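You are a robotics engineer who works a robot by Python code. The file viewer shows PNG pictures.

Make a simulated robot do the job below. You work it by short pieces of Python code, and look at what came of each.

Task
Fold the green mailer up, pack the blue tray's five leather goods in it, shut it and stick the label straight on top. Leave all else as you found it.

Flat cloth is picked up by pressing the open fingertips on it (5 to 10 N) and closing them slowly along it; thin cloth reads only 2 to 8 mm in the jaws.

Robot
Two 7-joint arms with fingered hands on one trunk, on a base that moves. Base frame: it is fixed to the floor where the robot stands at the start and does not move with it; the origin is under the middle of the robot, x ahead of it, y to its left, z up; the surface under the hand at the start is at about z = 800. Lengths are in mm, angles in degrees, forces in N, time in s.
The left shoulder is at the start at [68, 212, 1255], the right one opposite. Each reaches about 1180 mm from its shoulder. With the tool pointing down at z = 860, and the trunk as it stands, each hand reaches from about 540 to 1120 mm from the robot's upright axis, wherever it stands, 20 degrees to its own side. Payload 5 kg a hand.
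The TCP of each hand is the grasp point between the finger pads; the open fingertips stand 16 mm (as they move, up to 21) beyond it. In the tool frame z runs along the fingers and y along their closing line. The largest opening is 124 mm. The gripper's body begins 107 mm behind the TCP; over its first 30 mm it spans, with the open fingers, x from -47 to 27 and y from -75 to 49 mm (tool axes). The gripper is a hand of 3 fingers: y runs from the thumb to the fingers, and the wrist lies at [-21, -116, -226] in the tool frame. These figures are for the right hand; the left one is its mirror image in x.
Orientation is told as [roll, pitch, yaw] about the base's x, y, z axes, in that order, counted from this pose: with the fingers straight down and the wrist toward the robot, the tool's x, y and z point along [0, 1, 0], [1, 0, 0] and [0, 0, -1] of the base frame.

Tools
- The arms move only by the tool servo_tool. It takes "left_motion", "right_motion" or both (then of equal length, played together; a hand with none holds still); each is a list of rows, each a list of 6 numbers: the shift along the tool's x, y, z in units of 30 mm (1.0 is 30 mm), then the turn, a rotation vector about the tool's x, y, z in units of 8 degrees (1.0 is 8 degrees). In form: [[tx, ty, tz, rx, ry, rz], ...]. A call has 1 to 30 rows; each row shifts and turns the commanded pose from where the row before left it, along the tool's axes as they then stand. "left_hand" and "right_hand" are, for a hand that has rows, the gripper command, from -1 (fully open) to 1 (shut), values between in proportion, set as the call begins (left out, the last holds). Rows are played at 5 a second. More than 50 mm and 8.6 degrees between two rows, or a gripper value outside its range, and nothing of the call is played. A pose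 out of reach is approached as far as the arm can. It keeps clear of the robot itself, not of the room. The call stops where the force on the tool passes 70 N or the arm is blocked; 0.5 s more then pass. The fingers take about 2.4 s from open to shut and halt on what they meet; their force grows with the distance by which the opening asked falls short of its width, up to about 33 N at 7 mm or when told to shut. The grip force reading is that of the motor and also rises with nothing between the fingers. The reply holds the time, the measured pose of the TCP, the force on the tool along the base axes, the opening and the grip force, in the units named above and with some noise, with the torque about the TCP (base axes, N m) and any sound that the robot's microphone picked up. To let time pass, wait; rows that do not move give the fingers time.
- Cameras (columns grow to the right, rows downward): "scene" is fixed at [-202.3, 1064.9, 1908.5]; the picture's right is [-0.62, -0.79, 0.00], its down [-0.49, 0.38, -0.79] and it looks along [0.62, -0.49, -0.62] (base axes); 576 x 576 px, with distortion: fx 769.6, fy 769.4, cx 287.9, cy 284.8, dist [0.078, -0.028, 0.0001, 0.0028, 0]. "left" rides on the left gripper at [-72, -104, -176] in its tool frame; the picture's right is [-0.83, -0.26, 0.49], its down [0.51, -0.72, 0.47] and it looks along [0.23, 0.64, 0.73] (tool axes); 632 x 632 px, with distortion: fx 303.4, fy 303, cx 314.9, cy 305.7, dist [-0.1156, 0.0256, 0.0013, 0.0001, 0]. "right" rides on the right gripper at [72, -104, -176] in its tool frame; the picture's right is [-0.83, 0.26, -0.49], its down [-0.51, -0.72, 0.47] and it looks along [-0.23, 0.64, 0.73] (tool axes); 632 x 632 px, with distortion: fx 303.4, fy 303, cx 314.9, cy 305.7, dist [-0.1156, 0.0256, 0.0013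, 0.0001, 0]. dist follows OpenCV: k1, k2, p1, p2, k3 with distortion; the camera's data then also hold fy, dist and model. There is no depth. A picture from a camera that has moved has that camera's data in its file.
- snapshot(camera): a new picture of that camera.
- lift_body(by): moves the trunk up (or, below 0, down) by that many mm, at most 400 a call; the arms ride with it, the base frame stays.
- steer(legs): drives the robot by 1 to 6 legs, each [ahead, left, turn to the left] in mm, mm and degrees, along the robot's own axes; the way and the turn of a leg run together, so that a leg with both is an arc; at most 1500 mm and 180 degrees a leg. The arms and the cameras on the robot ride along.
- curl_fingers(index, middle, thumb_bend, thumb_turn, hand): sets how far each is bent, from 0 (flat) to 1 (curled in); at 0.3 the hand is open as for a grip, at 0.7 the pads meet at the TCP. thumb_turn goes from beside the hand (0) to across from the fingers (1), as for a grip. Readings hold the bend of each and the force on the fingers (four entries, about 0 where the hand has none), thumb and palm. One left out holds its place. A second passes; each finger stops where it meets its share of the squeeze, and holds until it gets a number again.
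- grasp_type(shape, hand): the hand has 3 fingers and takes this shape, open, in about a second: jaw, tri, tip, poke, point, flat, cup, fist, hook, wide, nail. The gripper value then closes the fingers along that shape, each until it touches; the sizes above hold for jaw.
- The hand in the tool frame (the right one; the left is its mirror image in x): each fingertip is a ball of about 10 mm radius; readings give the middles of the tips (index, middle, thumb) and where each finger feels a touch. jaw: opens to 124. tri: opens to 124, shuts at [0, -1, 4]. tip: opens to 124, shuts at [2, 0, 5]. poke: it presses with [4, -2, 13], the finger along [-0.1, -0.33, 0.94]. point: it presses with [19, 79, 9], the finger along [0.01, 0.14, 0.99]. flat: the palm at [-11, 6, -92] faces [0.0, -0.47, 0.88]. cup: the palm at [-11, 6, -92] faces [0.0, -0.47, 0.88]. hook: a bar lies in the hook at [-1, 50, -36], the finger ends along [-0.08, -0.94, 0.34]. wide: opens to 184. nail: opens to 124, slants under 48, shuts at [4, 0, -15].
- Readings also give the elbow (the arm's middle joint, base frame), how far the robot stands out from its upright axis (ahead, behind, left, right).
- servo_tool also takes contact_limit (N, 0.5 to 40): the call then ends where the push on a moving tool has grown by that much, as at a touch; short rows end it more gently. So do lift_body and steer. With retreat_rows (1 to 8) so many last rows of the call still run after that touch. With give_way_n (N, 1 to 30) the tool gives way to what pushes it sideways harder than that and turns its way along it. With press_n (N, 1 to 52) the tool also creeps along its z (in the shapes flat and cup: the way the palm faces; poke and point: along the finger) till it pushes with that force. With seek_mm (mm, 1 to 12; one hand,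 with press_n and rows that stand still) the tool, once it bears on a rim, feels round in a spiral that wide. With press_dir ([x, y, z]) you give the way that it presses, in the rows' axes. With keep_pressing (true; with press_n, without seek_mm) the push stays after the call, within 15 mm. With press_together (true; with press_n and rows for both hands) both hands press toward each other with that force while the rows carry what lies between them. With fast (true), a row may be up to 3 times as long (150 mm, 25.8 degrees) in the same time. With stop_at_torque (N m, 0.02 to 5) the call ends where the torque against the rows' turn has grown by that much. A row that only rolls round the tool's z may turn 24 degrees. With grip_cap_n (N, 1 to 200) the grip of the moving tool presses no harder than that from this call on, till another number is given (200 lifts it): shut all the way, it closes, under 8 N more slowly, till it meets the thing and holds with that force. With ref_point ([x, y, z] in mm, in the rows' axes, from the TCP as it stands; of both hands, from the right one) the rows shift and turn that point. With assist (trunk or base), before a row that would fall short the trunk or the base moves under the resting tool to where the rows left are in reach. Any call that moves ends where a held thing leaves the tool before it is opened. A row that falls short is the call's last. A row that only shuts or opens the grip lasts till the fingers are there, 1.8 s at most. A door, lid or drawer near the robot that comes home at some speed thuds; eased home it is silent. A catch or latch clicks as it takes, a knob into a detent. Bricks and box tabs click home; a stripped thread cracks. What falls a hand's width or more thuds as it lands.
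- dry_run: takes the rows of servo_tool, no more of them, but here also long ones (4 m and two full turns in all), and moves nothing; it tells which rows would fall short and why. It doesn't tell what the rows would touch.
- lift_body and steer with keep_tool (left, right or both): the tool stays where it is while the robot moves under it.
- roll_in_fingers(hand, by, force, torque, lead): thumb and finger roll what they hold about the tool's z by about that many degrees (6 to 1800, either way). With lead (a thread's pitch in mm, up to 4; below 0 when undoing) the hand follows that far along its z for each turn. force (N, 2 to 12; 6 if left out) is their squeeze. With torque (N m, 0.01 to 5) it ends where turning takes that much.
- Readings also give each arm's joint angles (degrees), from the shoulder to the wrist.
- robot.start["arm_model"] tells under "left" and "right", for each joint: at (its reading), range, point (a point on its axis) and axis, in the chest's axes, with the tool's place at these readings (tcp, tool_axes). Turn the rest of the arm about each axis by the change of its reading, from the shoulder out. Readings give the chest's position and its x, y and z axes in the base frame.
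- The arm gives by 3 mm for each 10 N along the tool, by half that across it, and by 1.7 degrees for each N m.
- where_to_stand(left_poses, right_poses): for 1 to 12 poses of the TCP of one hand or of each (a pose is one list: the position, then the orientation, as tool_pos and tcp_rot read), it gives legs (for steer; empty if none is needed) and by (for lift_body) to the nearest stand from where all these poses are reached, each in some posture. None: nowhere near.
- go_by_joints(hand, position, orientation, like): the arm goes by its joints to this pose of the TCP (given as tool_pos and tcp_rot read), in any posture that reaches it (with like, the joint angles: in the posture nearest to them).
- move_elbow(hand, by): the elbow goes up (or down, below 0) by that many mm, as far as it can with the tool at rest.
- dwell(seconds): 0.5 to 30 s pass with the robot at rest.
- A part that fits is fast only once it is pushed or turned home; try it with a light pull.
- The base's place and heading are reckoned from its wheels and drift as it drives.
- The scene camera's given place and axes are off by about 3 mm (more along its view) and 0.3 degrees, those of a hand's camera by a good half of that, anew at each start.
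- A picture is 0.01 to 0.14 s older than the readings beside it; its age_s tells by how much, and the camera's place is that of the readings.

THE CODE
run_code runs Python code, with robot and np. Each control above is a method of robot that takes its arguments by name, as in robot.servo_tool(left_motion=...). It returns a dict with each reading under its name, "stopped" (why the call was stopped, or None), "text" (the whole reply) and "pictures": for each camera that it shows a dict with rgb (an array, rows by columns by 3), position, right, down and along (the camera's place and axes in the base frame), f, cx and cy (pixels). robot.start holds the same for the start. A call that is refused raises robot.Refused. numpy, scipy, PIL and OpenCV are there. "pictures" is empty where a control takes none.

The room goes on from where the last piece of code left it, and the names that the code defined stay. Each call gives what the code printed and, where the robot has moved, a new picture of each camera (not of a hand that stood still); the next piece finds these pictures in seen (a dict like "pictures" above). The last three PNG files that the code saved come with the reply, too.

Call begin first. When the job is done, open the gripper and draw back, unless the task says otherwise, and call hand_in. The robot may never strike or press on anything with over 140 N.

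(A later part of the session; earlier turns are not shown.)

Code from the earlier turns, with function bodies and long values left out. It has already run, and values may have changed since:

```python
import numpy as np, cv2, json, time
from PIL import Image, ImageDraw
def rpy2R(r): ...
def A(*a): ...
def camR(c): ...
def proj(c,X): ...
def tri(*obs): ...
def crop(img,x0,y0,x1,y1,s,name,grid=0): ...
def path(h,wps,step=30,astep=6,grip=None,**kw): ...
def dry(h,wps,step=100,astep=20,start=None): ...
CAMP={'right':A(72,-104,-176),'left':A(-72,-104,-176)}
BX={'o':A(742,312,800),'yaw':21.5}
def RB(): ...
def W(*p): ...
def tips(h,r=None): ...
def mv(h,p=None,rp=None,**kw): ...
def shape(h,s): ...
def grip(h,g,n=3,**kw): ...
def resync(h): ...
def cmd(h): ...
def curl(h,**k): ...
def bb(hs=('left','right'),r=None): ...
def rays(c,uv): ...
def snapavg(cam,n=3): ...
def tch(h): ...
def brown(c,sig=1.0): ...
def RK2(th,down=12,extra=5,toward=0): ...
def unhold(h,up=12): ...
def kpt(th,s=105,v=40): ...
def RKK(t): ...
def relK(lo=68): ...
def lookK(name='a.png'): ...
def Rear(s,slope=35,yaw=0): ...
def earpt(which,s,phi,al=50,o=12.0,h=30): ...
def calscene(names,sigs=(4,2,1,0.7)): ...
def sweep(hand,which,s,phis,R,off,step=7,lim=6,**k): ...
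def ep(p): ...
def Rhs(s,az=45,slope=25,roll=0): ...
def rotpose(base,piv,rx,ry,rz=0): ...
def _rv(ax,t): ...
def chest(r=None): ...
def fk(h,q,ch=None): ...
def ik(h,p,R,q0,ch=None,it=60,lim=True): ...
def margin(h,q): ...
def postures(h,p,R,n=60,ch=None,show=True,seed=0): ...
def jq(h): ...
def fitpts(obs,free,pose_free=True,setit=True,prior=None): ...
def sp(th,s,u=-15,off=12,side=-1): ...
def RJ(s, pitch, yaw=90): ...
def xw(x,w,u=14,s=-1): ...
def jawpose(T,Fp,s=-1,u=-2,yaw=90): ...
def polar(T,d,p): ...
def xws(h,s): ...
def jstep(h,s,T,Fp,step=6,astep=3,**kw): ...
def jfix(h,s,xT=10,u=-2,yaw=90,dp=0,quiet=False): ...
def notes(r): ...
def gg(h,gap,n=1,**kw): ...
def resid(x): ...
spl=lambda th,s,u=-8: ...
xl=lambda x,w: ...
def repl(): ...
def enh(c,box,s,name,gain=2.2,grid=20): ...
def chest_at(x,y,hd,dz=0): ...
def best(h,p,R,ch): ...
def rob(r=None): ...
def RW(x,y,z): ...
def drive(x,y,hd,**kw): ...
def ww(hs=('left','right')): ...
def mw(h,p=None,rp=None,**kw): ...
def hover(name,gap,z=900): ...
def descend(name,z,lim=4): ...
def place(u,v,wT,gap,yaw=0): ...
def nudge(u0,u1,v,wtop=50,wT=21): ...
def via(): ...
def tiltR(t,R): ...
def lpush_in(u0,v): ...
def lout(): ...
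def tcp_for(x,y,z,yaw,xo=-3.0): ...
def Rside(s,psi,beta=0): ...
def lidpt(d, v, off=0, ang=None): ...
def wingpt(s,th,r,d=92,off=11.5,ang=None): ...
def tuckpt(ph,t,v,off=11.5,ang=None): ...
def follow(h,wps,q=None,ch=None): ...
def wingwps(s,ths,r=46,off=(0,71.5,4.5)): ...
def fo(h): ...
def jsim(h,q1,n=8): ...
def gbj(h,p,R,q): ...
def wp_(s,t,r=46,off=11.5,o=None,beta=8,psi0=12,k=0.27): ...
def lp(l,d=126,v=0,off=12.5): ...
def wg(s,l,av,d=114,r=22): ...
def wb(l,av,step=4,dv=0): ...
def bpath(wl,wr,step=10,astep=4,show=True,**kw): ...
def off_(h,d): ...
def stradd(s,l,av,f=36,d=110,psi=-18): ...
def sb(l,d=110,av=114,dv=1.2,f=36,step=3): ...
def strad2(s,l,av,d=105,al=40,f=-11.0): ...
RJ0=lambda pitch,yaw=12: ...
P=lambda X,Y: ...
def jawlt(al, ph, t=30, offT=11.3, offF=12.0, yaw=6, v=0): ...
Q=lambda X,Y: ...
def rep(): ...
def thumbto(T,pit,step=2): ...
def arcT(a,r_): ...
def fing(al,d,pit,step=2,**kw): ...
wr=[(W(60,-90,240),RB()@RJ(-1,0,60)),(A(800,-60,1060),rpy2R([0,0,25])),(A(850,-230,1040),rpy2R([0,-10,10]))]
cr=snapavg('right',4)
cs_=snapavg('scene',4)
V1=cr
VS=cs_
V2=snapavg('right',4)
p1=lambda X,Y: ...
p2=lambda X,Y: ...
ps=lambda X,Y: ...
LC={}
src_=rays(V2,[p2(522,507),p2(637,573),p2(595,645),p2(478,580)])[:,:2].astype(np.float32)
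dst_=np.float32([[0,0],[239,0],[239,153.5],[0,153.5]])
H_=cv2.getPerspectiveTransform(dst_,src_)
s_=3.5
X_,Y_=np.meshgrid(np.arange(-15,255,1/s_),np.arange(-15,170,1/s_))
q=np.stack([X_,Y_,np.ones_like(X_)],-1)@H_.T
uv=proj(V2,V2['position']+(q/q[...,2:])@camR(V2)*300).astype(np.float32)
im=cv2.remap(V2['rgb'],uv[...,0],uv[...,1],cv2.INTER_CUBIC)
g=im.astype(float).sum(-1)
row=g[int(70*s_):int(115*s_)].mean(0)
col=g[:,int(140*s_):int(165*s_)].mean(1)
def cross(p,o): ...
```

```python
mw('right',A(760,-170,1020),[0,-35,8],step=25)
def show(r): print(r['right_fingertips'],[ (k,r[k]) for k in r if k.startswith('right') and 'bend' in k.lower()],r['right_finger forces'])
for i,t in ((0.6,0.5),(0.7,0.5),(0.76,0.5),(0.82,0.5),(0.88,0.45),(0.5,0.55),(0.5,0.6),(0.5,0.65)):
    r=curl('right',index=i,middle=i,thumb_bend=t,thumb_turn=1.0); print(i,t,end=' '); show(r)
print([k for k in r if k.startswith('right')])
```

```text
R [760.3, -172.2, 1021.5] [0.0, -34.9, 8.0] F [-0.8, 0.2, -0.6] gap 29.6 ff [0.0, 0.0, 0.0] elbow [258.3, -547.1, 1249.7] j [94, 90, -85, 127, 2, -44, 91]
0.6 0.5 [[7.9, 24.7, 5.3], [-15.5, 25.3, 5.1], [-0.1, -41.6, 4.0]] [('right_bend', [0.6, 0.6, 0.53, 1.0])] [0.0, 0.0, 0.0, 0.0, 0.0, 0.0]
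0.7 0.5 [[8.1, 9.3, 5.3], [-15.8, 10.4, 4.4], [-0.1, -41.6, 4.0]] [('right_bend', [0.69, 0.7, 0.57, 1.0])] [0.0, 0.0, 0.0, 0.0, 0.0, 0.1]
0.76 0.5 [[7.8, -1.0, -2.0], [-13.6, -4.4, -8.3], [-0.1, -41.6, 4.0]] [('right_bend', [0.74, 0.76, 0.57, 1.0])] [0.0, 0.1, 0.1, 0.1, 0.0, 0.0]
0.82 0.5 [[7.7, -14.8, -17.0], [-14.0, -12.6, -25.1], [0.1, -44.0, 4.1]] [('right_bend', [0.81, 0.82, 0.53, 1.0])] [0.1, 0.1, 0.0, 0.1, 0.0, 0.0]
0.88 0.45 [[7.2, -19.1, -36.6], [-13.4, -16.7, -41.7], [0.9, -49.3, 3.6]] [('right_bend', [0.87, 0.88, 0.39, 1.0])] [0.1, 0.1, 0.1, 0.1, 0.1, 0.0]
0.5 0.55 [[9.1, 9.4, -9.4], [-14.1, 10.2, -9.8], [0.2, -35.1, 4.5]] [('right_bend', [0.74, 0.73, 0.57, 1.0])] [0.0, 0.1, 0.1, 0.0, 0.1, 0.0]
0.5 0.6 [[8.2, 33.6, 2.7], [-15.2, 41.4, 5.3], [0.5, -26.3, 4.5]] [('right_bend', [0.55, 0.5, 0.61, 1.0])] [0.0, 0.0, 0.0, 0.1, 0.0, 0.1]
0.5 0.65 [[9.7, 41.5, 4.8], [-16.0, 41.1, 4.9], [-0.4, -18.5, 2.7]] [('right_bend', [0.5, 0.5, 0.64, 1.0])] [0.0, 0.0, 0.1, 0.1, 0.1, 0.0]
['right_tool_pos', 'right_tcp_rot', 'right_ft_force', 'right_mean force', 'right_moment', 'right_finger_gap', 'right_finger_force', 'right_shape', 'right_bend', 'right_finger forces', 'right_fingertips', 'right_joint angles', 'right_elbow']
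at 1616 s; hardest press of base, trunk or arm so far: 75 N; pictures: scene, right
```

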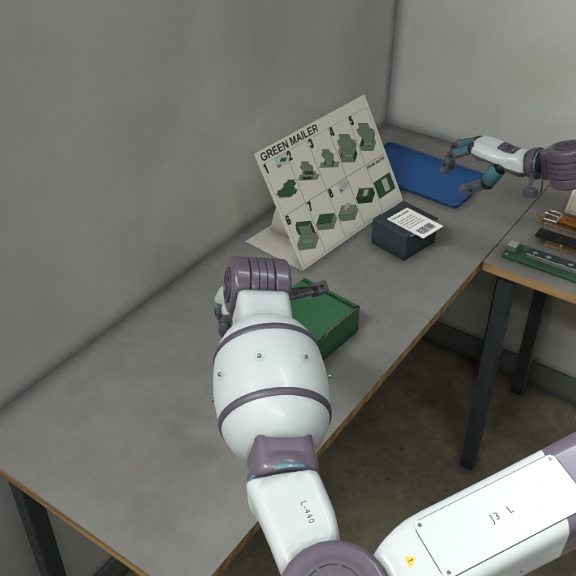

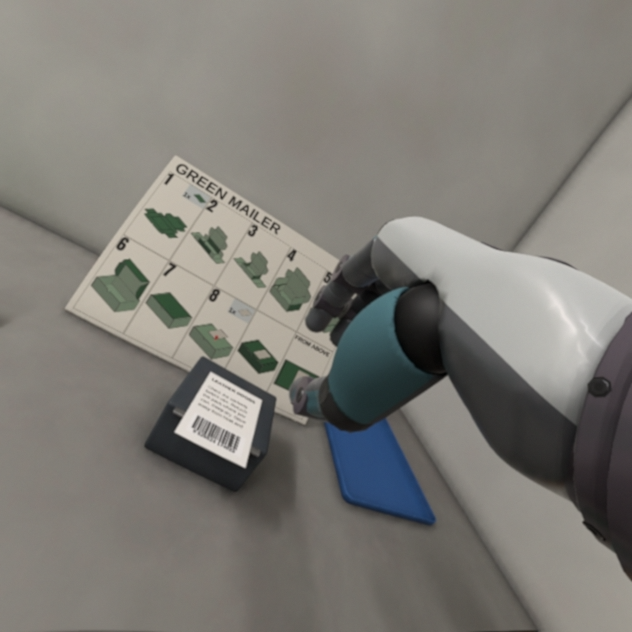

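```python
shape('right','jaw'); resync('right'); gg('right',30,n=6)
V3=snapavg('right',4); crop(V3,130,340,300,510,5.5,'a.png',grid=10)
def Rup(psi,th=0):
    # palm up: tool z along heading psi (world), th degrees below the horizontal, fingers underneath
    a,b=np.radians([psi,th]); z=A(np.cos(a)*np.cos(b),np.sin(a)*np.cos(b),-np.sin(b)); x=A(np.sin(a),-np.cos(a),0)
    return np.column_stack([x,np.cross(z,x),z])
pT,RT=A(700,-158,960),Rup(5,10)
qs=postures('right',pT,RT,n=80)
print(jq('right').round())
```

```text
[ 32.   4.  23. 134.  10. -99. 172.] m 0 elbow [-633. -299.   -8.] wrist [-345. -400.  313.]
[  27.   18.   16.  134.   17.  -95. -172.] m 0 elbow [-668. -413.   10.] wrist [-345. -400.  313.]
[  26.   19.   16.  134. -162.   95.    9.] m 2 elbow [-670. -421.   13.] wrist [-345. -400.  313.]
[ 49. -23.  43. 134.  -8. -99. 138.] m 0 elbow [-525.  -84.   61.] wrist [-345. -400.  313.]
[  22.   66.   -7.  134.   30.  -73. -125.] m 10 elbow [-674. -692.  258.] wrist [-345. -400.  313.]
[  23.   69.  -10.  134. -149.   71.   58.] m 10 elbow [-668. -702.  282.] wrist [-345. -400.  313.]
[  37.   80.  -30.  134. -150.   65.   70.] m 10 elbow [-643. -724.  367.] wrist [-345. -400.  313.]
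[  62.   84.  -57.  134.   30.  -62. -105.] m 10 elbow [-629. -727.  407.] wrist [-345. -400.  313.]
[  81.   84.  -77.  134. -150.   61.   77.] m 10 elbow [-623. -728.  423.] wrist [-345. -400.  313.]
[  98.   85.  -95.  134.   29.  -60. -101.] m 10 elbow [-618. -728.  435.] wrist [-345. -400.  313.]
[ 105.   84. -103.  134. -151.   60.   80.] m 10 elbow [-616. -727.  440.] wrist [-345. -400.  313.]
[-65.  96.  67. 134.  29. -59. -99.] m 1 elbow [-613. -727.  448.] wrist [-346. -400.  313.]
[-44.  97.  45. 134.  28. -58. -96.] m 10 elbow [-604. -725.  468.] wrist [-345. -400.  313.]
[ -40.   98.   41.  134. -152.   57.   85.] m 10 elbow [-601. -724.  475.] wrist [-345. -400.  313.]
[ 143.   81. -143.  134.   28.  -57.  -94.] m 4 elbow [-599. -723.  479.] wrist [-345. -400.  313.]
[ 147.   80. -147.  134. -152.   56.   87.] m 0 elbow [-595. -722.  487.] wrist [-345. -400.  313.]
[-17. 109.  12. 134.  24. -51. -80.] m 10 elbow [-559. -700.  560.] wrist [-345. -400.  313.]
[137. -23. 137. 134. -30. -65.  56.] m 0 elbow [-305.  -71.  607.] wrist [-345. -400.  313.]
[ -14.  125.    0.  134. -164.   46.  120.] m 0 elbow [-500. -641.  652.] wrist [-345. -400.  313.]
[-14. 128.  -1. 134.  14. -45. -55.] m 10 elbow [-488. -624.  668.] wrist [-345. -400.  313.]
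[ 147.  -12.  147.  134.  152.   57. -139.] m 0 elbow [-308. -158.  682.] wrist [-345. -401.  313.]
[-16. 147. -10. 134.  -1. -42. -25.] m 0 elbow [-417. -508.  737.] wrist [-345. -400.  313.]
[ 94.  90. -86. 127.   2. -44.  91.]
at 1619 s; hardest press of base, trunk or arm so far: 75 N; pictures: scene, right, a.png
```

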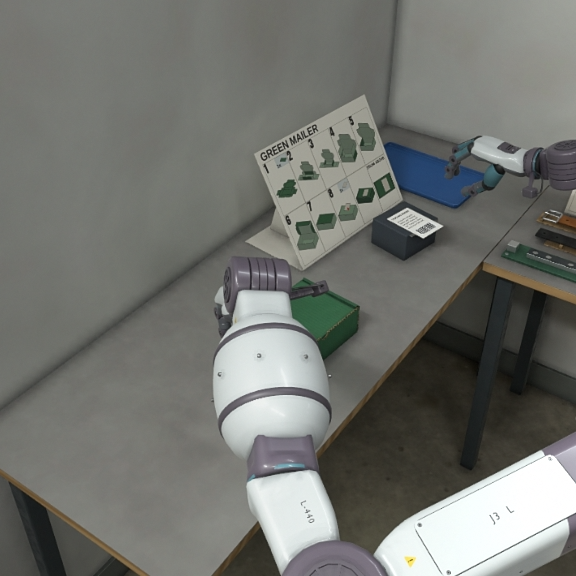

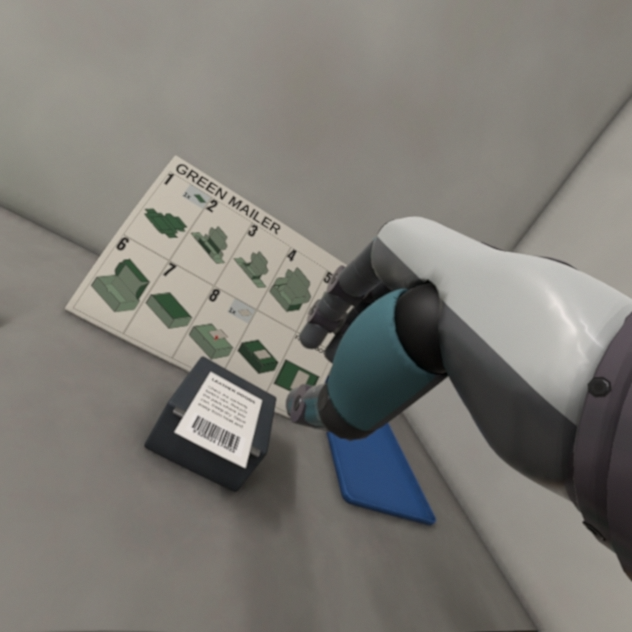

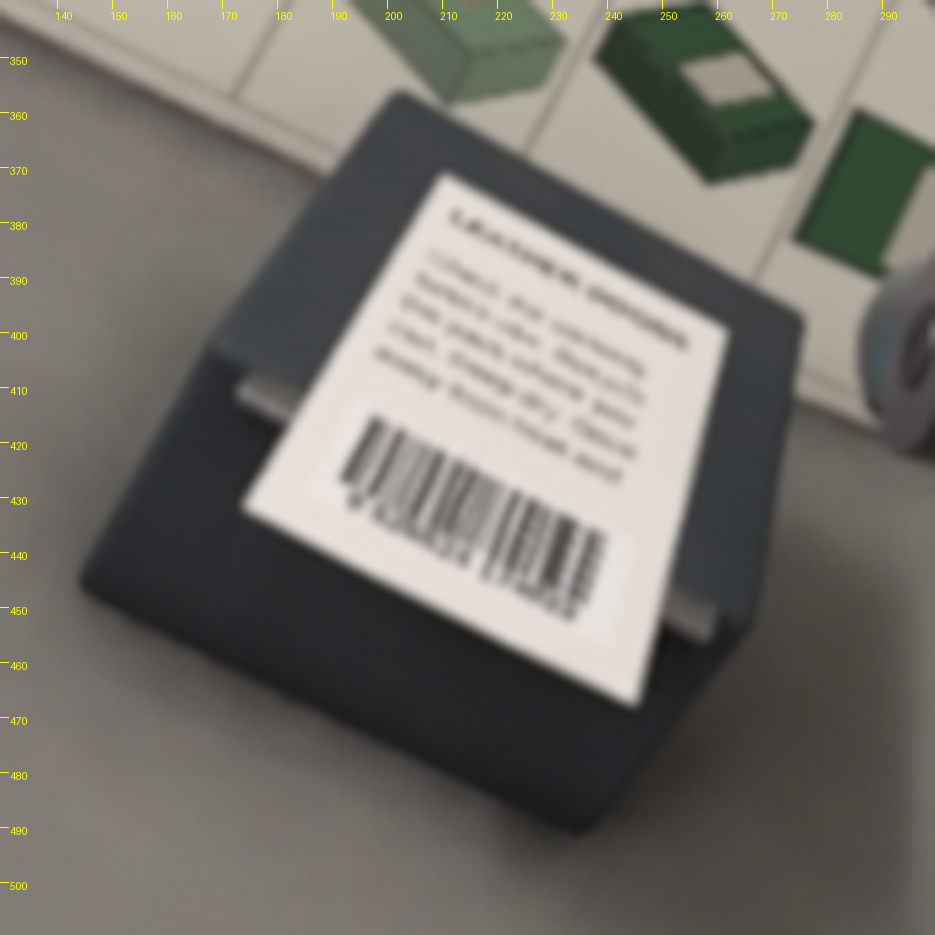

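```python
p3=lambda X,Y:(130+X/5.5-.5,340+Y/5.5-.5)
for n,ob in dict(FL=[(V1,p1(435,156)),(V2,p2(156,511)),(V3,p3(443,170))],FR=[(V1,p1(712,334)),(V2,p2(324,626)),(V3,p3(731,329))],NR=[(V1,p1(427,779)),(V2,p2(30,877)),(V3,p3(638,710))],NL=[(V1,p1(64,561)),(V3,p3(240,509))]).items():
    X,e=tri(*ob); LC[n]=X; print(n,X.round(1),e)
for n,ob in dict(plateR=[(V1,p1(548,697)),(V2,p2(153,829)),(V3,p3(708,643))],plateL=[(V1,p1(103,428)),(V3,p3(236,395))],botR=[(V1,p1(527,768)),(V2,p2(163,927)),(V3,p3(585,835))]).items():
    X,e=tri(*ob); print(n,X.round(1),e)
pT,RT=A(730,-150,980),Rup(5,10)
qT,ok=ik('right',pT,RT,A([98,85,-95,134,29,-60,-101])); print(ok,qT.round())
q0=jq('right')
for a in np.linspace(0,1,9):
    p,R,P_,Z=fk('right',q0+(qT-q0)*a); print(p.round(),'cam',(p+R@CAMP['right']).round(),'wrist',P_[5].round())
follow('right',[(A(750,-152,875),Rup(5)),(A(803,-147,875),Rup(5)),(A(740,-150,930),Rup(5)),(W(-60,-200,160),Rup(12,10)),(W(-44,-20,106),Rup(12,19)),(W(-110,-20,120),Rup(12,19))],qT)
```

```text
FL [905.8 -99.8 874.6] [0.5, 0.2, 0.6]
FR [ 911.8 -177.1  875. ] [0.1, 0.4, 0.3]
NR [ 797.4 -186.8  873.3] [0.1, 0.4, 0.3]
NL [ 791.3 -109.4  872.6] [0.2, 0.2]
plateR [ 823.4 -196.2  870.7] [0.1, 0.3, 0.3]
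plateL [814.1 -95.9 872.2] [0.0, 0.0]
botR [ 832.3 -203.4  801.2] [0.7, 0.6, 0.3]
True [ 100.   82.  -93.  131.   34.  -61. -104.]
[ 760. -173. 1021.] cam [ 566. -127. 1106.] wrist [ 541. -225. 1140.]
[ 754. -184. 1004.] cam [ 554. -133. 1072.] wrist [ 540. -215. 1139.]
[ 748. -195.  992.] cam [ 542. -151. 1046.] wrist [ 539. -205. 1137.]
[ 743. -204.  987.] cam [ 533. -176. 1032.] wrist [ 537. -195. 1136.]
[ 740. -207.  986.] cam [ 528. -203. 1031.] wrist [ 536. -185. 1135.]
[ 739. -204.  987.] cam [ 531. -228. 1042.] wrist [ 534. -175. 1134.]
[ 738. -193.  988.] cam [ 542. -244. 1063.] wrist [ 532. -165. 1134.]
[ 736. -174.  986.] cam [ 559. -247. 1088.] wrist [ 529. -156. 1133.]
[ 730. -150.  980.] cam [ 582. -235. 1113.] wrist [ 527. -146. 1133.]
   [ -97. -450.   75.] True [89, 77, -99, 123, 3, -54, -84] m 21 elbow [-567. -709.  392.] wrist [-318. -402.  191.]
   [ -44. -456.   75.] True [91, 73, -98, 116, 7, -51, -87] m 28 elbow [-539. -697.  385.] wrist [-266. -408.  191.]
   [-106. -446.  130.] True [93, 80, -98, 128, 9, -56, -89] m 16 elbow [-586. -717.  412.] wrist [-328. -398.  246.]
   [ -60. -200.  160.] True [99, 52, -92, 125, 30, -76, -95] m 19 elbow [-394. -598.  372.] wrist [-262. -179.  313.]
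   [-44. -20. 106.] True [98, 29, -91, 109, 38, -84, -92] m 31 elbow [-294. -434.  330.] wrist [-220.    1.  289.]
   [-110.  -20.  120.] True [98, 30, -92, 119, 37, -90, -87] m 25 elbow [-298. -442.  328.] wrist [-286.    1.  303.]
at 1619 s; hardest press of base, trunk or arm so far: 75 N; pictures: none, as the robot has not moved
```

```python
gbj('right',pT,RT,qT)
LN=(LC['NL']+LC['NR'])/2; LN[2]=873.7; psiL=4.8; dL=A(np.cos(np.radians(psiL)),np.sin(np.radians(psiL)),0)
def lab(depth,dz=0,th=0):
    R=Rup(psiL,th); return LN+dL*depth+A(0,0,dz)-R@A(-2,0,4.5),R
r=path('right',[lab(-55,40,3),lab(-35,0,0)],step=12,astep=3,quiet=True,grip=1-24/62); ww('right'); print(tips('right').round(1).tolist())
V4=snapavg('right',4); cs_=snapavg('scene',3)
def mark(c,pts,box,s,name):
    crop(c,*box,s,name,grid=10); im=Image.open(name); d=ImageDraw.Draw(im)
    for p in pts:
        q=proj(c,p); X,Y=(q[0]-box[0]+.5)*s,(q[1]-box[1]+.5)*s; d.ellipse([X-4,Y-4,X+4,Y+4],outline=(255,0,0))
    im.save(name)
mark(V4,list(LC.values())+list(tips('right')),(180,220,440,480),3.6,'a.png'); mark(cs_,list(LC.values())+list(tips('right')),(370,170,520,290),6,'b.png')
```

```text
R [729.8, -150.1, 980.0] [0.0, 80.0, -174.9] F [-0.1, -0.4, -0.6] gap 28.1 ff [0.1, 0.0, 0.0] elbow [310.6, -523.6, 1227.4] j [94, 82, -86, 131, 34, -62, -105]
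R [755.6, -154.5, 873.5] [148.3, 89.8, -26.8] F [0.0, -0.1, 0.1] gap 24.7 ff [0.1, 0.1, 0.0] elbow [338.5, -499.8, 1185.0] j [84, 76, -94, 122, 4, -54, -86]
[[761.3, -162.1, 851.8], [759.0, -138.0, 851.2], [757.9, -153.8, 896.9]]
at 1627 s; hardest press of base, trunk or arm so far: 75 N; pictures: scene, right, a.png, b.png
```

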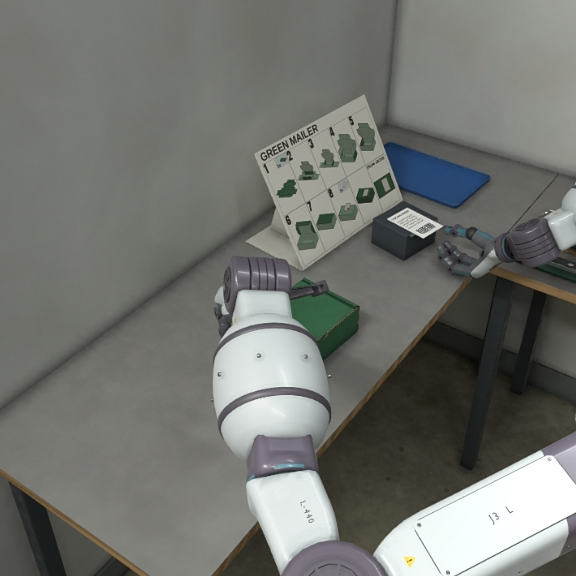

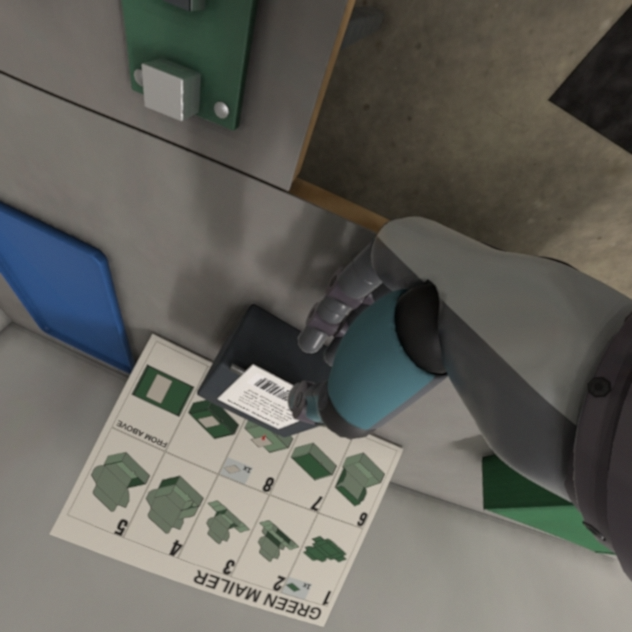

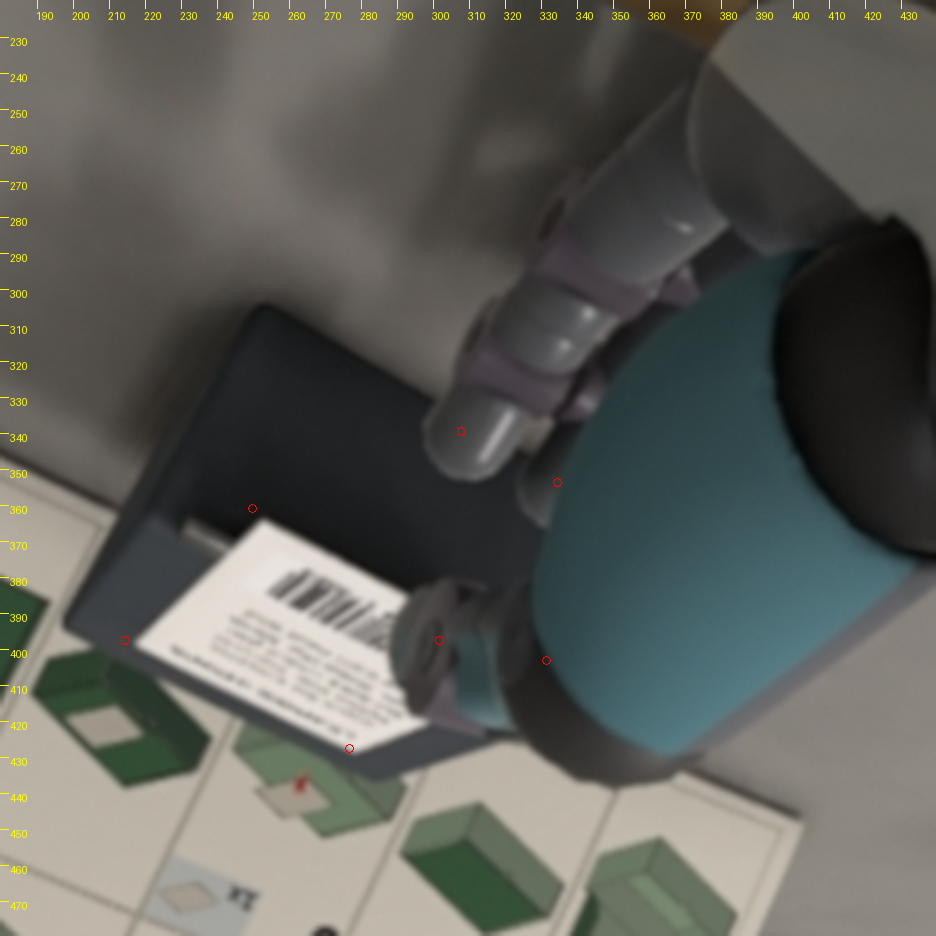

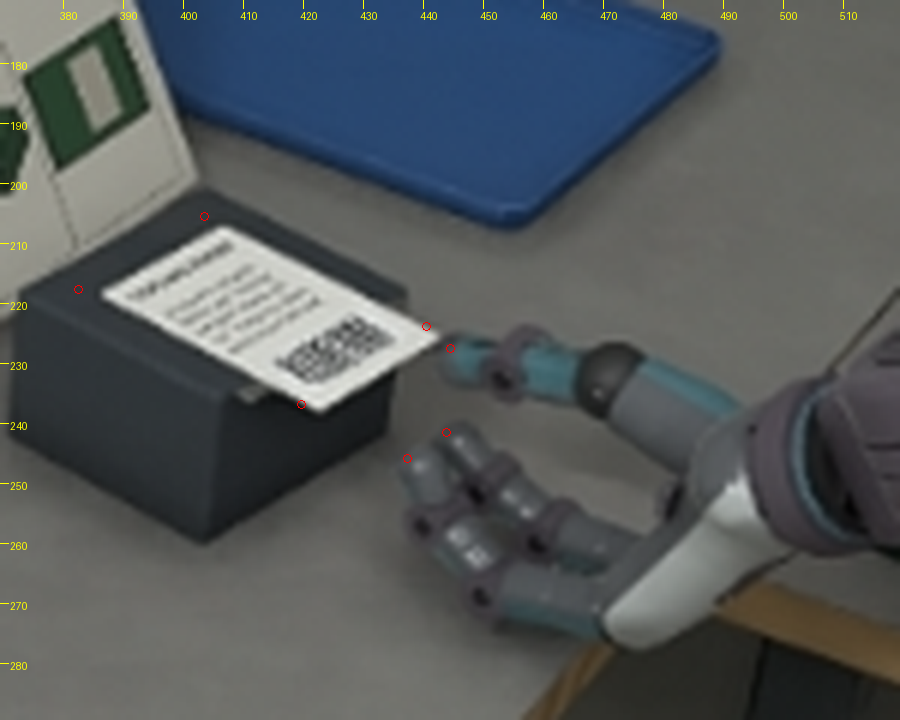

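```python
p4=lambda X,Y:(180+X/3.6-.5,220+Y/3.6-.5)
for n,ob in dict(FL=[(V1,p1(435,156)),(V3,p3(443,170)),(V4,p4(352,754))],FR=[(V1,p1(712,334)),(V3,p3(731,329)),(V4,p4(133,644))],NR=[(V1,p1(427,779)),(V3,p3(638,710)),(V4,p4(263,516))]).items():
    X,e=tri(*ob); print(n,X.round(1),e,(X-LC[n]).round(1))
LN=LN+A(0.5,1.0,0.8)
r=path('right',[lab(-12),lab(11)],step=3,quiet=True,contact_limit=2.5); ww('right'); print(tips('right').round(1).tolist())
V5=snapavg('right',3); cs_=snapavg('scene',3)
mark(V5,list(LC.values())+list(tips('right')),(180,250,400,470),4.2,'a.png'); mark(cs_,list(LC.values())+list(tips('right')),(370,170,520,290),6,'b.png')
```

```text
FL [904.2 -99.7 876.2] [1.0, 0.3, 0.7] [-1.5  0.1  1.6]
FR [ 910.7 -176.2  875.8] [0.9, 0.6, 1.6] [-1.   0.9  0.8]
NR [ 796.2 -186.   874.5] [1.2, 0.8, 1.6] [-1.2  0.8  1.2]
R [801.8, -149.4, 874.0] [132.8, 89.8, -42.4] F [0.5, -0.3, 0.5] gap 24.7 ff [0.1, 0.0, 0.0] elbow [360.4, -486.6, 1174.9] j [86, 73, -92, 116, 8, -51, -89]
[[807.5, -157.0, 852.3], [805.2, -132.9, 851.7], [804.1, -148.6, 897.4]]
at 1631 s; hardest press of base, trunk or arm so far: 75 N; pictures: scene, right, a.png, b.png
```

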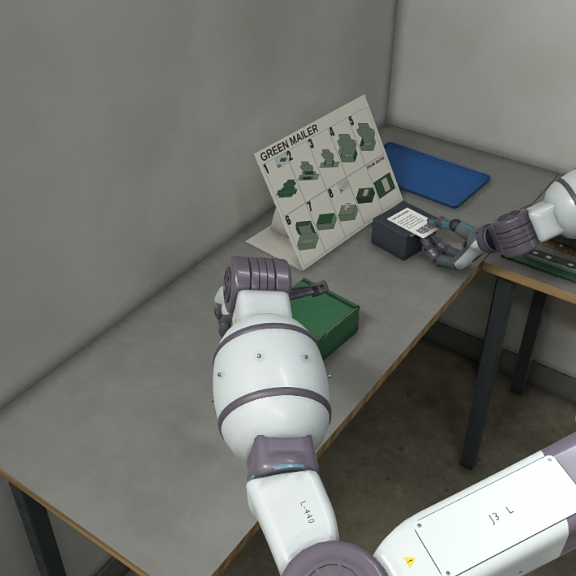

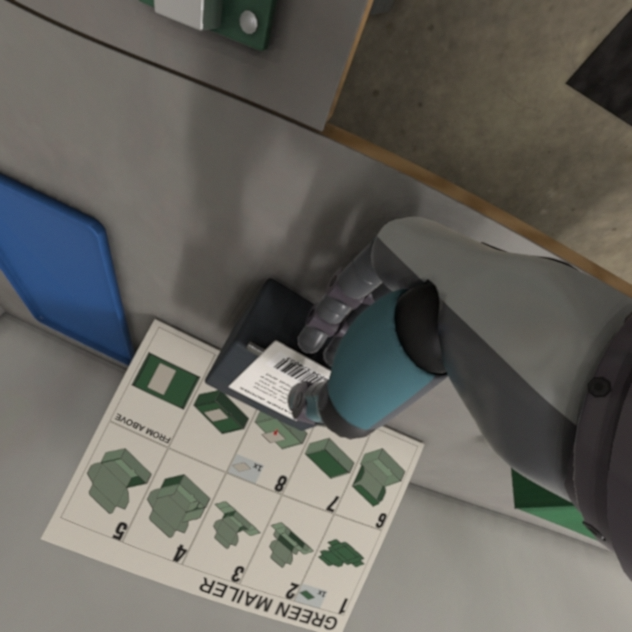

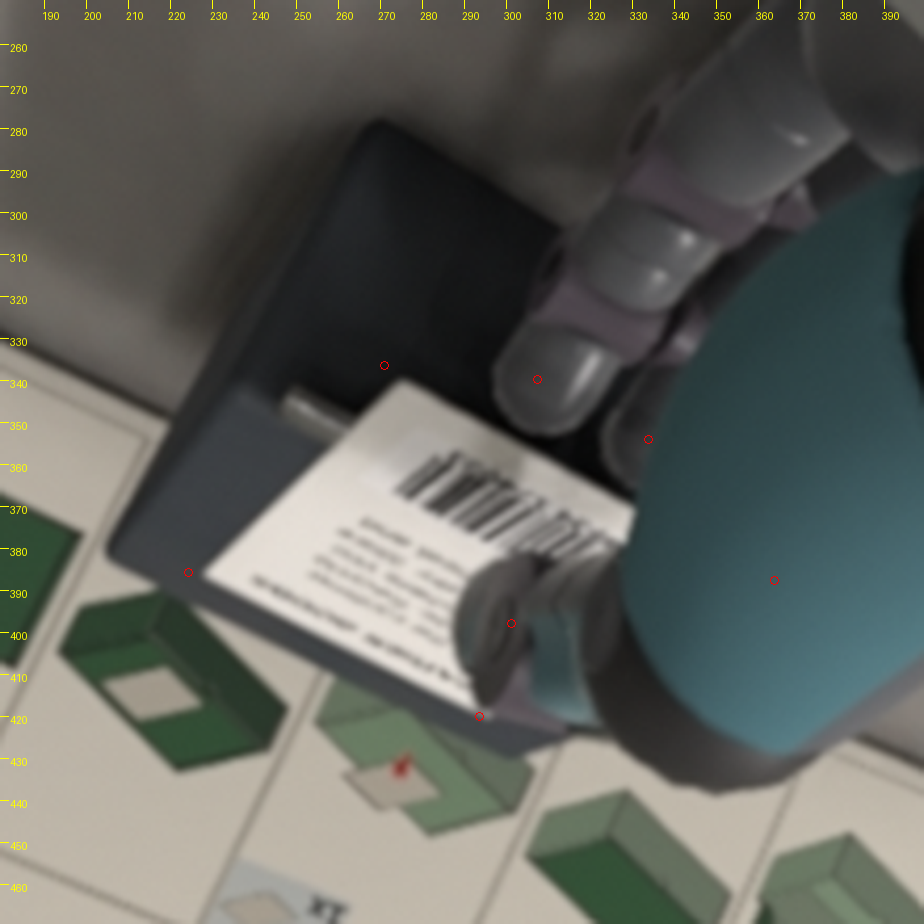

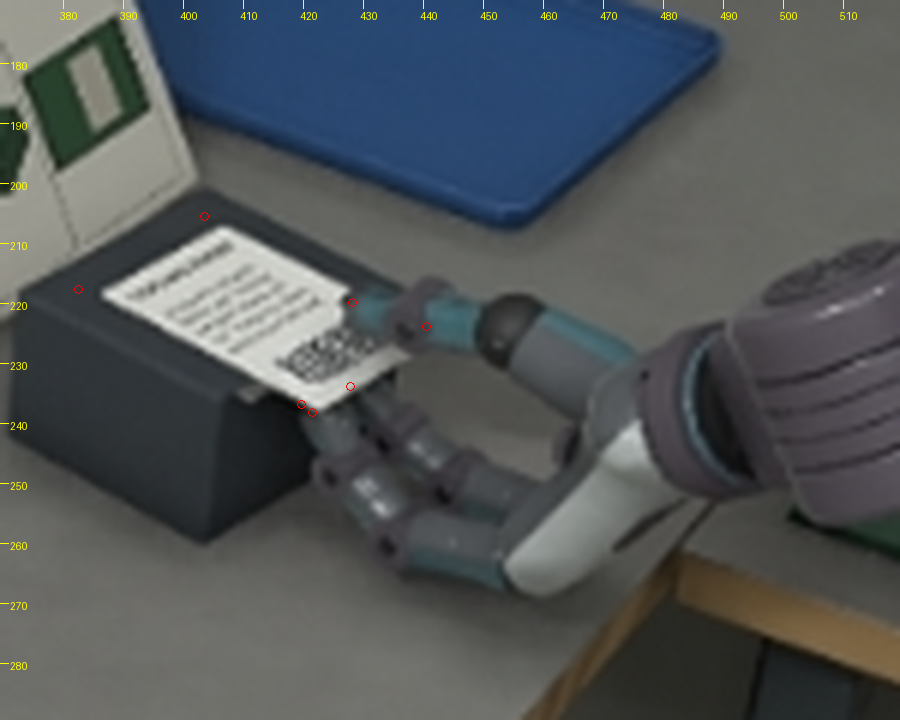

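```python
r=path('right',[lab(12.5,0.7)],step=2,quiet=True,contact_limit=2.5)
r=grip('right',1,n=12,grip_cap_n=8); ww('right'); print(r['right_fingertips'],r['right_finger_force'],tch('right'))
V5=snapavg('right',3); cs_=snapavg('scene',3)
mark(V5,list(LC.values())+list(tips('right')),(180,250,400,470),4.2,'a.png'); mark(cs_,list(LC.values())+list(tips('right')),(370,170,520,290),6,'b.png')
```

```text
R [801.8, -148.0, 874.3] [127.5, 89.8, -47.5] F [-0.7, -0.9, -0.4] gap 0.0 ff [4.7, 2.7, 6.8] elbow [359.2, -487.4, 1175.8] j [86, 73, -92, 116, 8, -51, -89]
[[8.0, 4.9, 4.7], [-16.2, 5.5, 5.3], [-0.3, -11.5, 2.9]] 8.6 ['right_touch: [[8.1, -2.9, 4.0], [-15.7, -1.1, 5.5], [0.3, -2.7, 4.8]]']
at 1635 s; hardest press of base, trunk or arm so far: 75 N; pictures: scene, right, a.png, b.png
```

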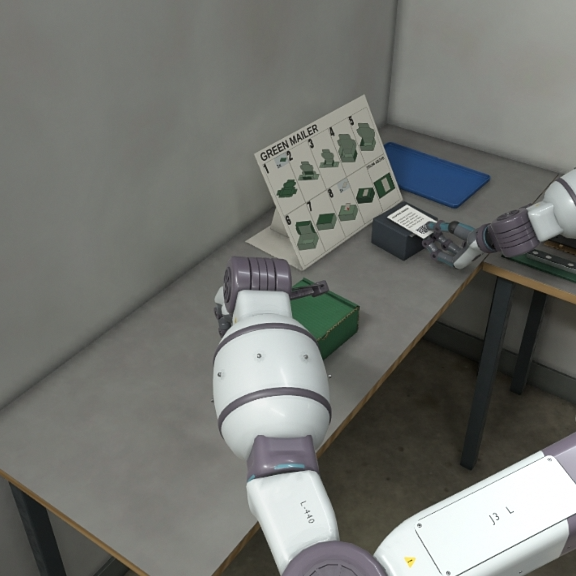

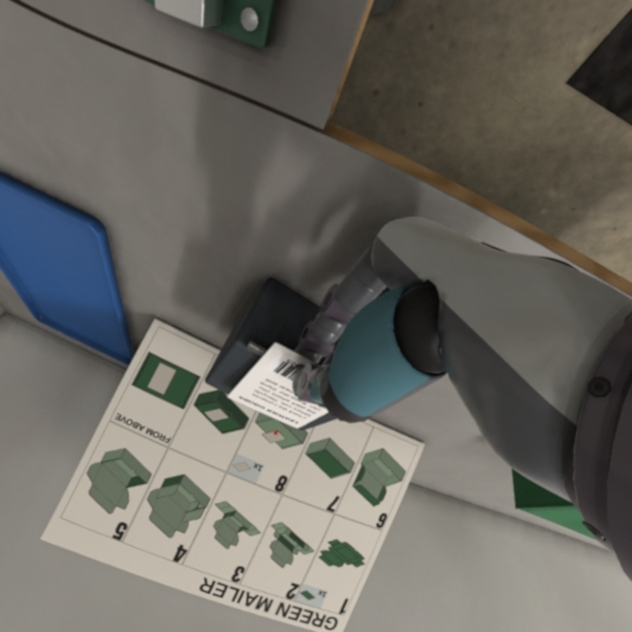

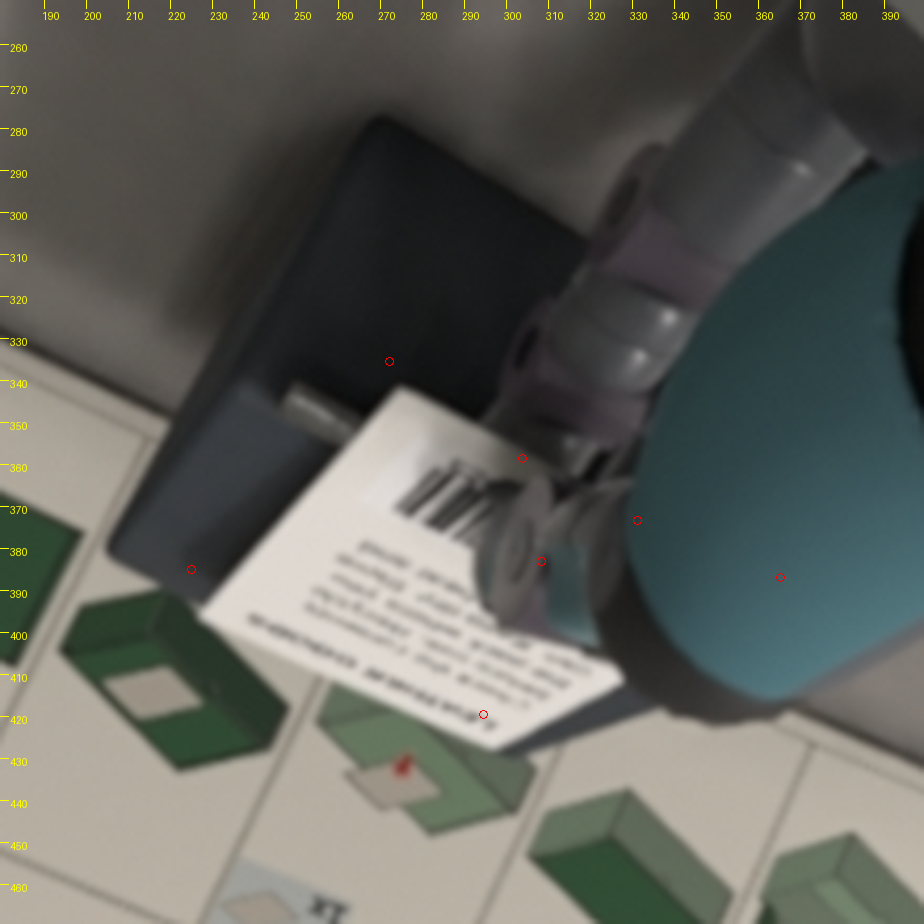

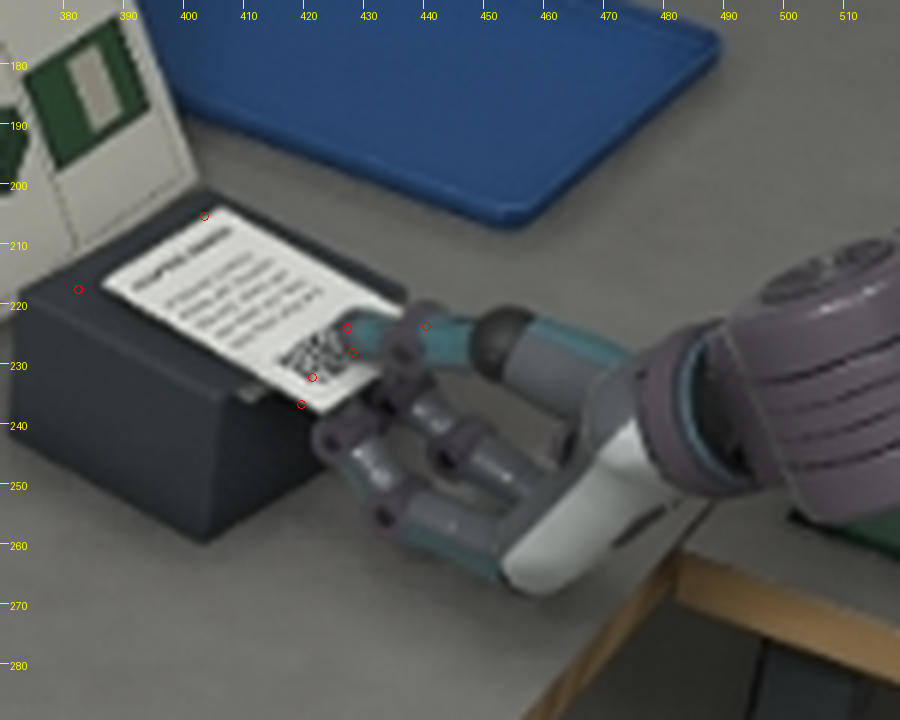

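```python
resync('right'); p_,R_=cmd('right')
r=path('right',[(p_+A(-4,0,12),R_),(p_+A(-40,-3,60),R_)],step=4,quiet=True); ww('right')
dry('right',[(W(-70,-220,165),Rup(11,5)),(W(-60,-20,150),Rup(BX['yaw'],12))],step=60)
r=path('right',[(W(-70,-220,165),Rup(11,5)),(W(-60,-20,150),Rup(BX['yaw'],12))],step=15,astep=3,quiet=True); ww('right'); print(r['right_fingertips'],tch('right'))
V6=snapavg('right',4); cl=snapavg('left',4); cs_=snapavg('scene',3)
crop(V6,180,270,400,490,4.2,'a.png',grid=10); crop(cl,340,80,620,360,3.4,'b.png',grid=20)
```

```text
R [761.4, -152.3, 935.4] [122.1, 89.9, -53.2] F [-0.4, -0.8, 0.1] gap 0.0 ff [4.6, 2.3, 7.0] elbow [330.0, -513.7, 1205.8] j [90, 79, -92, 126, 12, -55, -92]
8 rows: every row is in reach
right fingertips at the last pose, as now bent (base frame): [[707.0, 269.0, 946.0], [702.0, 292.0, 945.0], [707.0, 277.0, 963.0]]
R [700.0, 276.8, 952.6] [-1.3, 77.8, -169.9] F [-0.4, -0.2, 0.0] gap 0.0 ff [5.0, 1.9, 7.0] elbow [553.1, -183.1, 1123.6] j [97, 29, -88, 115, 31, -89, -91]
[[7.9, 3.4, 4.1], [-16.2, 5.5, 5.3], [-0.3, -11.5, 2.9]] ['right_touch: [[7.4, -2.3, 3.2], [-15.5, -1.5, 4.1], [-0.3, -3.3, 3.9]]']
at 1646 s; hardest press of base, trunk or arm so far: 75 N; pictures: scene, right, a.png, b.png
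```

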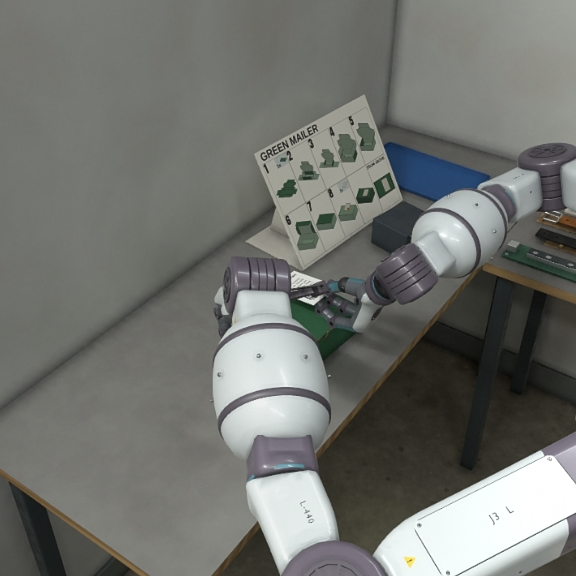

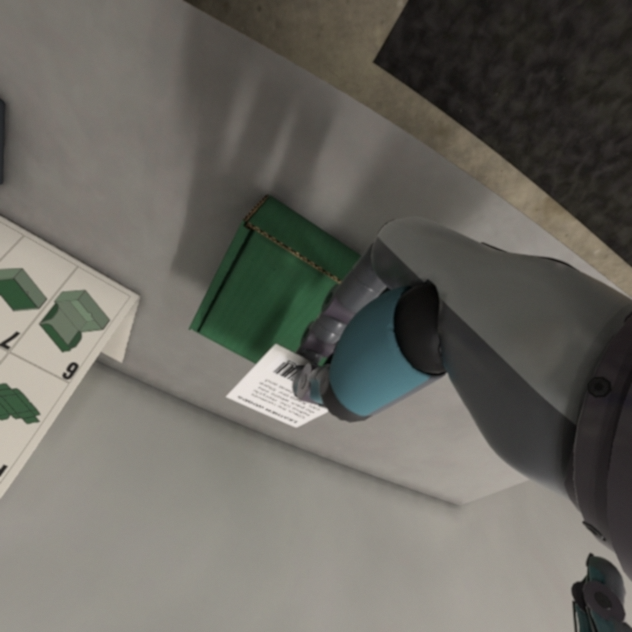

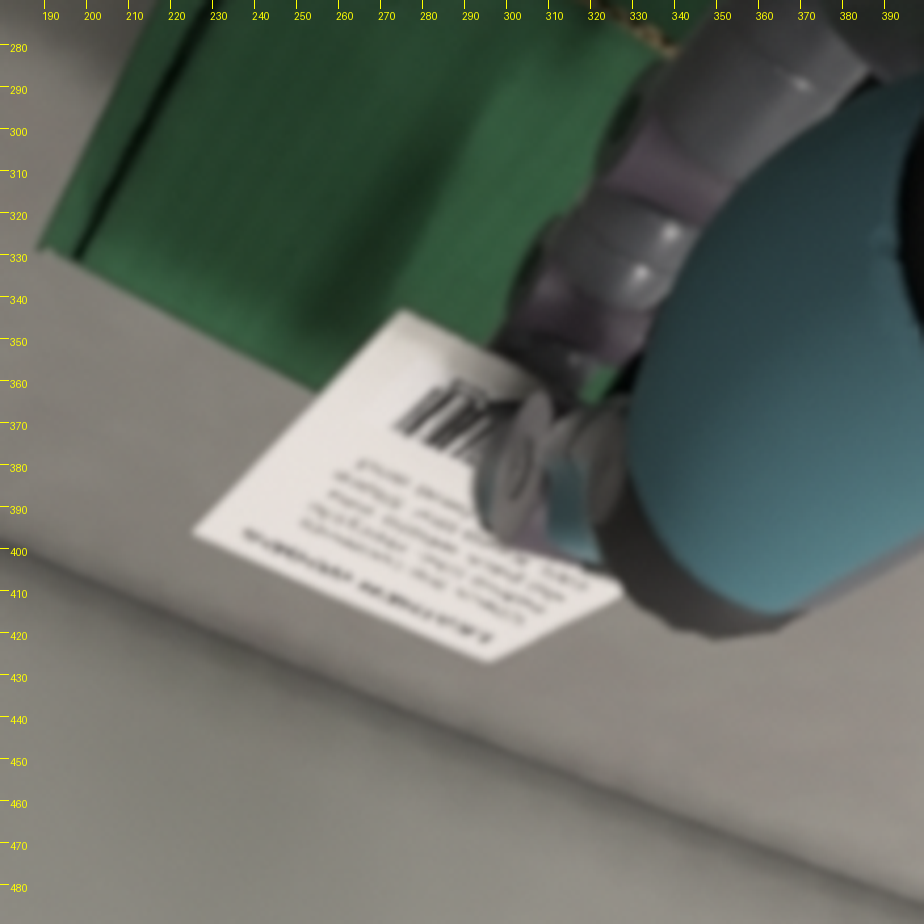

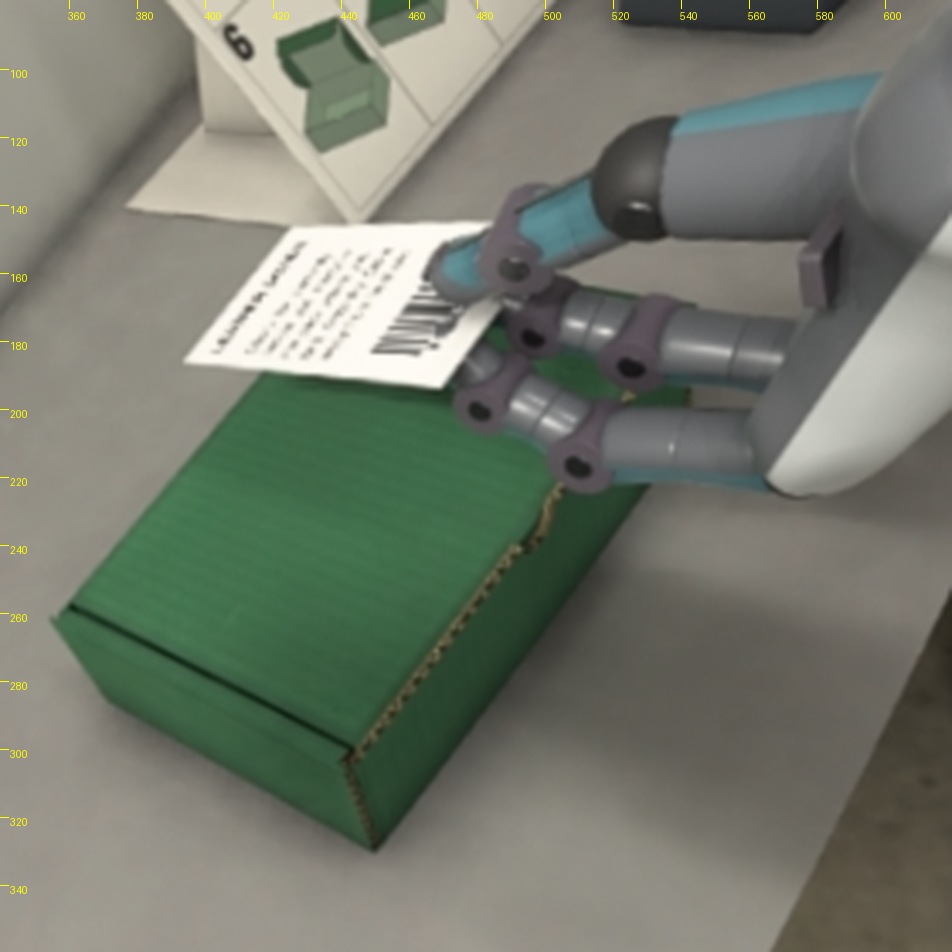

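```python
RPIN=RJ(1,0,90)
wl=[(W(20,220,230),RB()@RJ(1,0,55)),(W(75,70,215),RB()@RPIN)]
follow('left',wl+[(W(48,-20,92),RB()@RPIN)]); dry('left',wl+[(W(48,-20,92),RB()@RPIN)],step=60,astep=15)
r=path('left',wl,step=20,astep=5,quiet=True,grip=1-34/62); bb('left'); ww('left')
V6=snapavg('right',4); cl=snapavg('left',4); cs_=snapavg('scene',3)
crop(cl,200,180,620,600,2.3,'b.png',grid=20); crop(V6,170,180,400,440,3.7,'a.png',grid=10)
```

```text
[ 20. 220. 230.] True [95, 46, -59, 83, 90, -71, -27] m 44 elbow [-423.  503.  356.] wrist [-29. 327. 456.]
   [ 75.  70. 215.] True [101, 23, -62, 57, 100, -84, -63] m 31 elbow [-311.  344.  369.] wrist [ 96. 186. 441.]
   [ 48. -20.  92.] True [93, 19, -65, 61, 95, -74, -60] m 41 elbow [-318.  311.  302.] wrist [ 69.  96. 318.]
9 rows: every row is in reach
left fingertips at the last pose, as now bent (base frame): [[803.0, 264.0, 887.0], [825.0, 269.0, 887.0], [797.0, 331.0, 890.0]]
L [ 74.3  72.4 216.4] [  0.1   0.1 -90. ] F [-0.6 -0.5 -0.1] tips [[66.8, 45.2, 211.2], [90.0, 46.2, 211.3], [74.8, 100.1, 212.0]] gap 30.2 ff [0.1, 0.1, 0.0, 0.1, 0.0, 0.0]
L [811.0, 394.1, 1016.4] [0.1, 0.1, -78.2] F [-0.5, -0.6, -0.1] gap 30.2 ff [0.1, 0.1, 0.0] elbow [377.7, 577.8, 1159.2] j [100, 22, -59, 57, 97, -86, -62]
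at 1649 s; hardest press of base, trunk or arm so far: 75 N; pictures: scene, left, b.png, a.png
```

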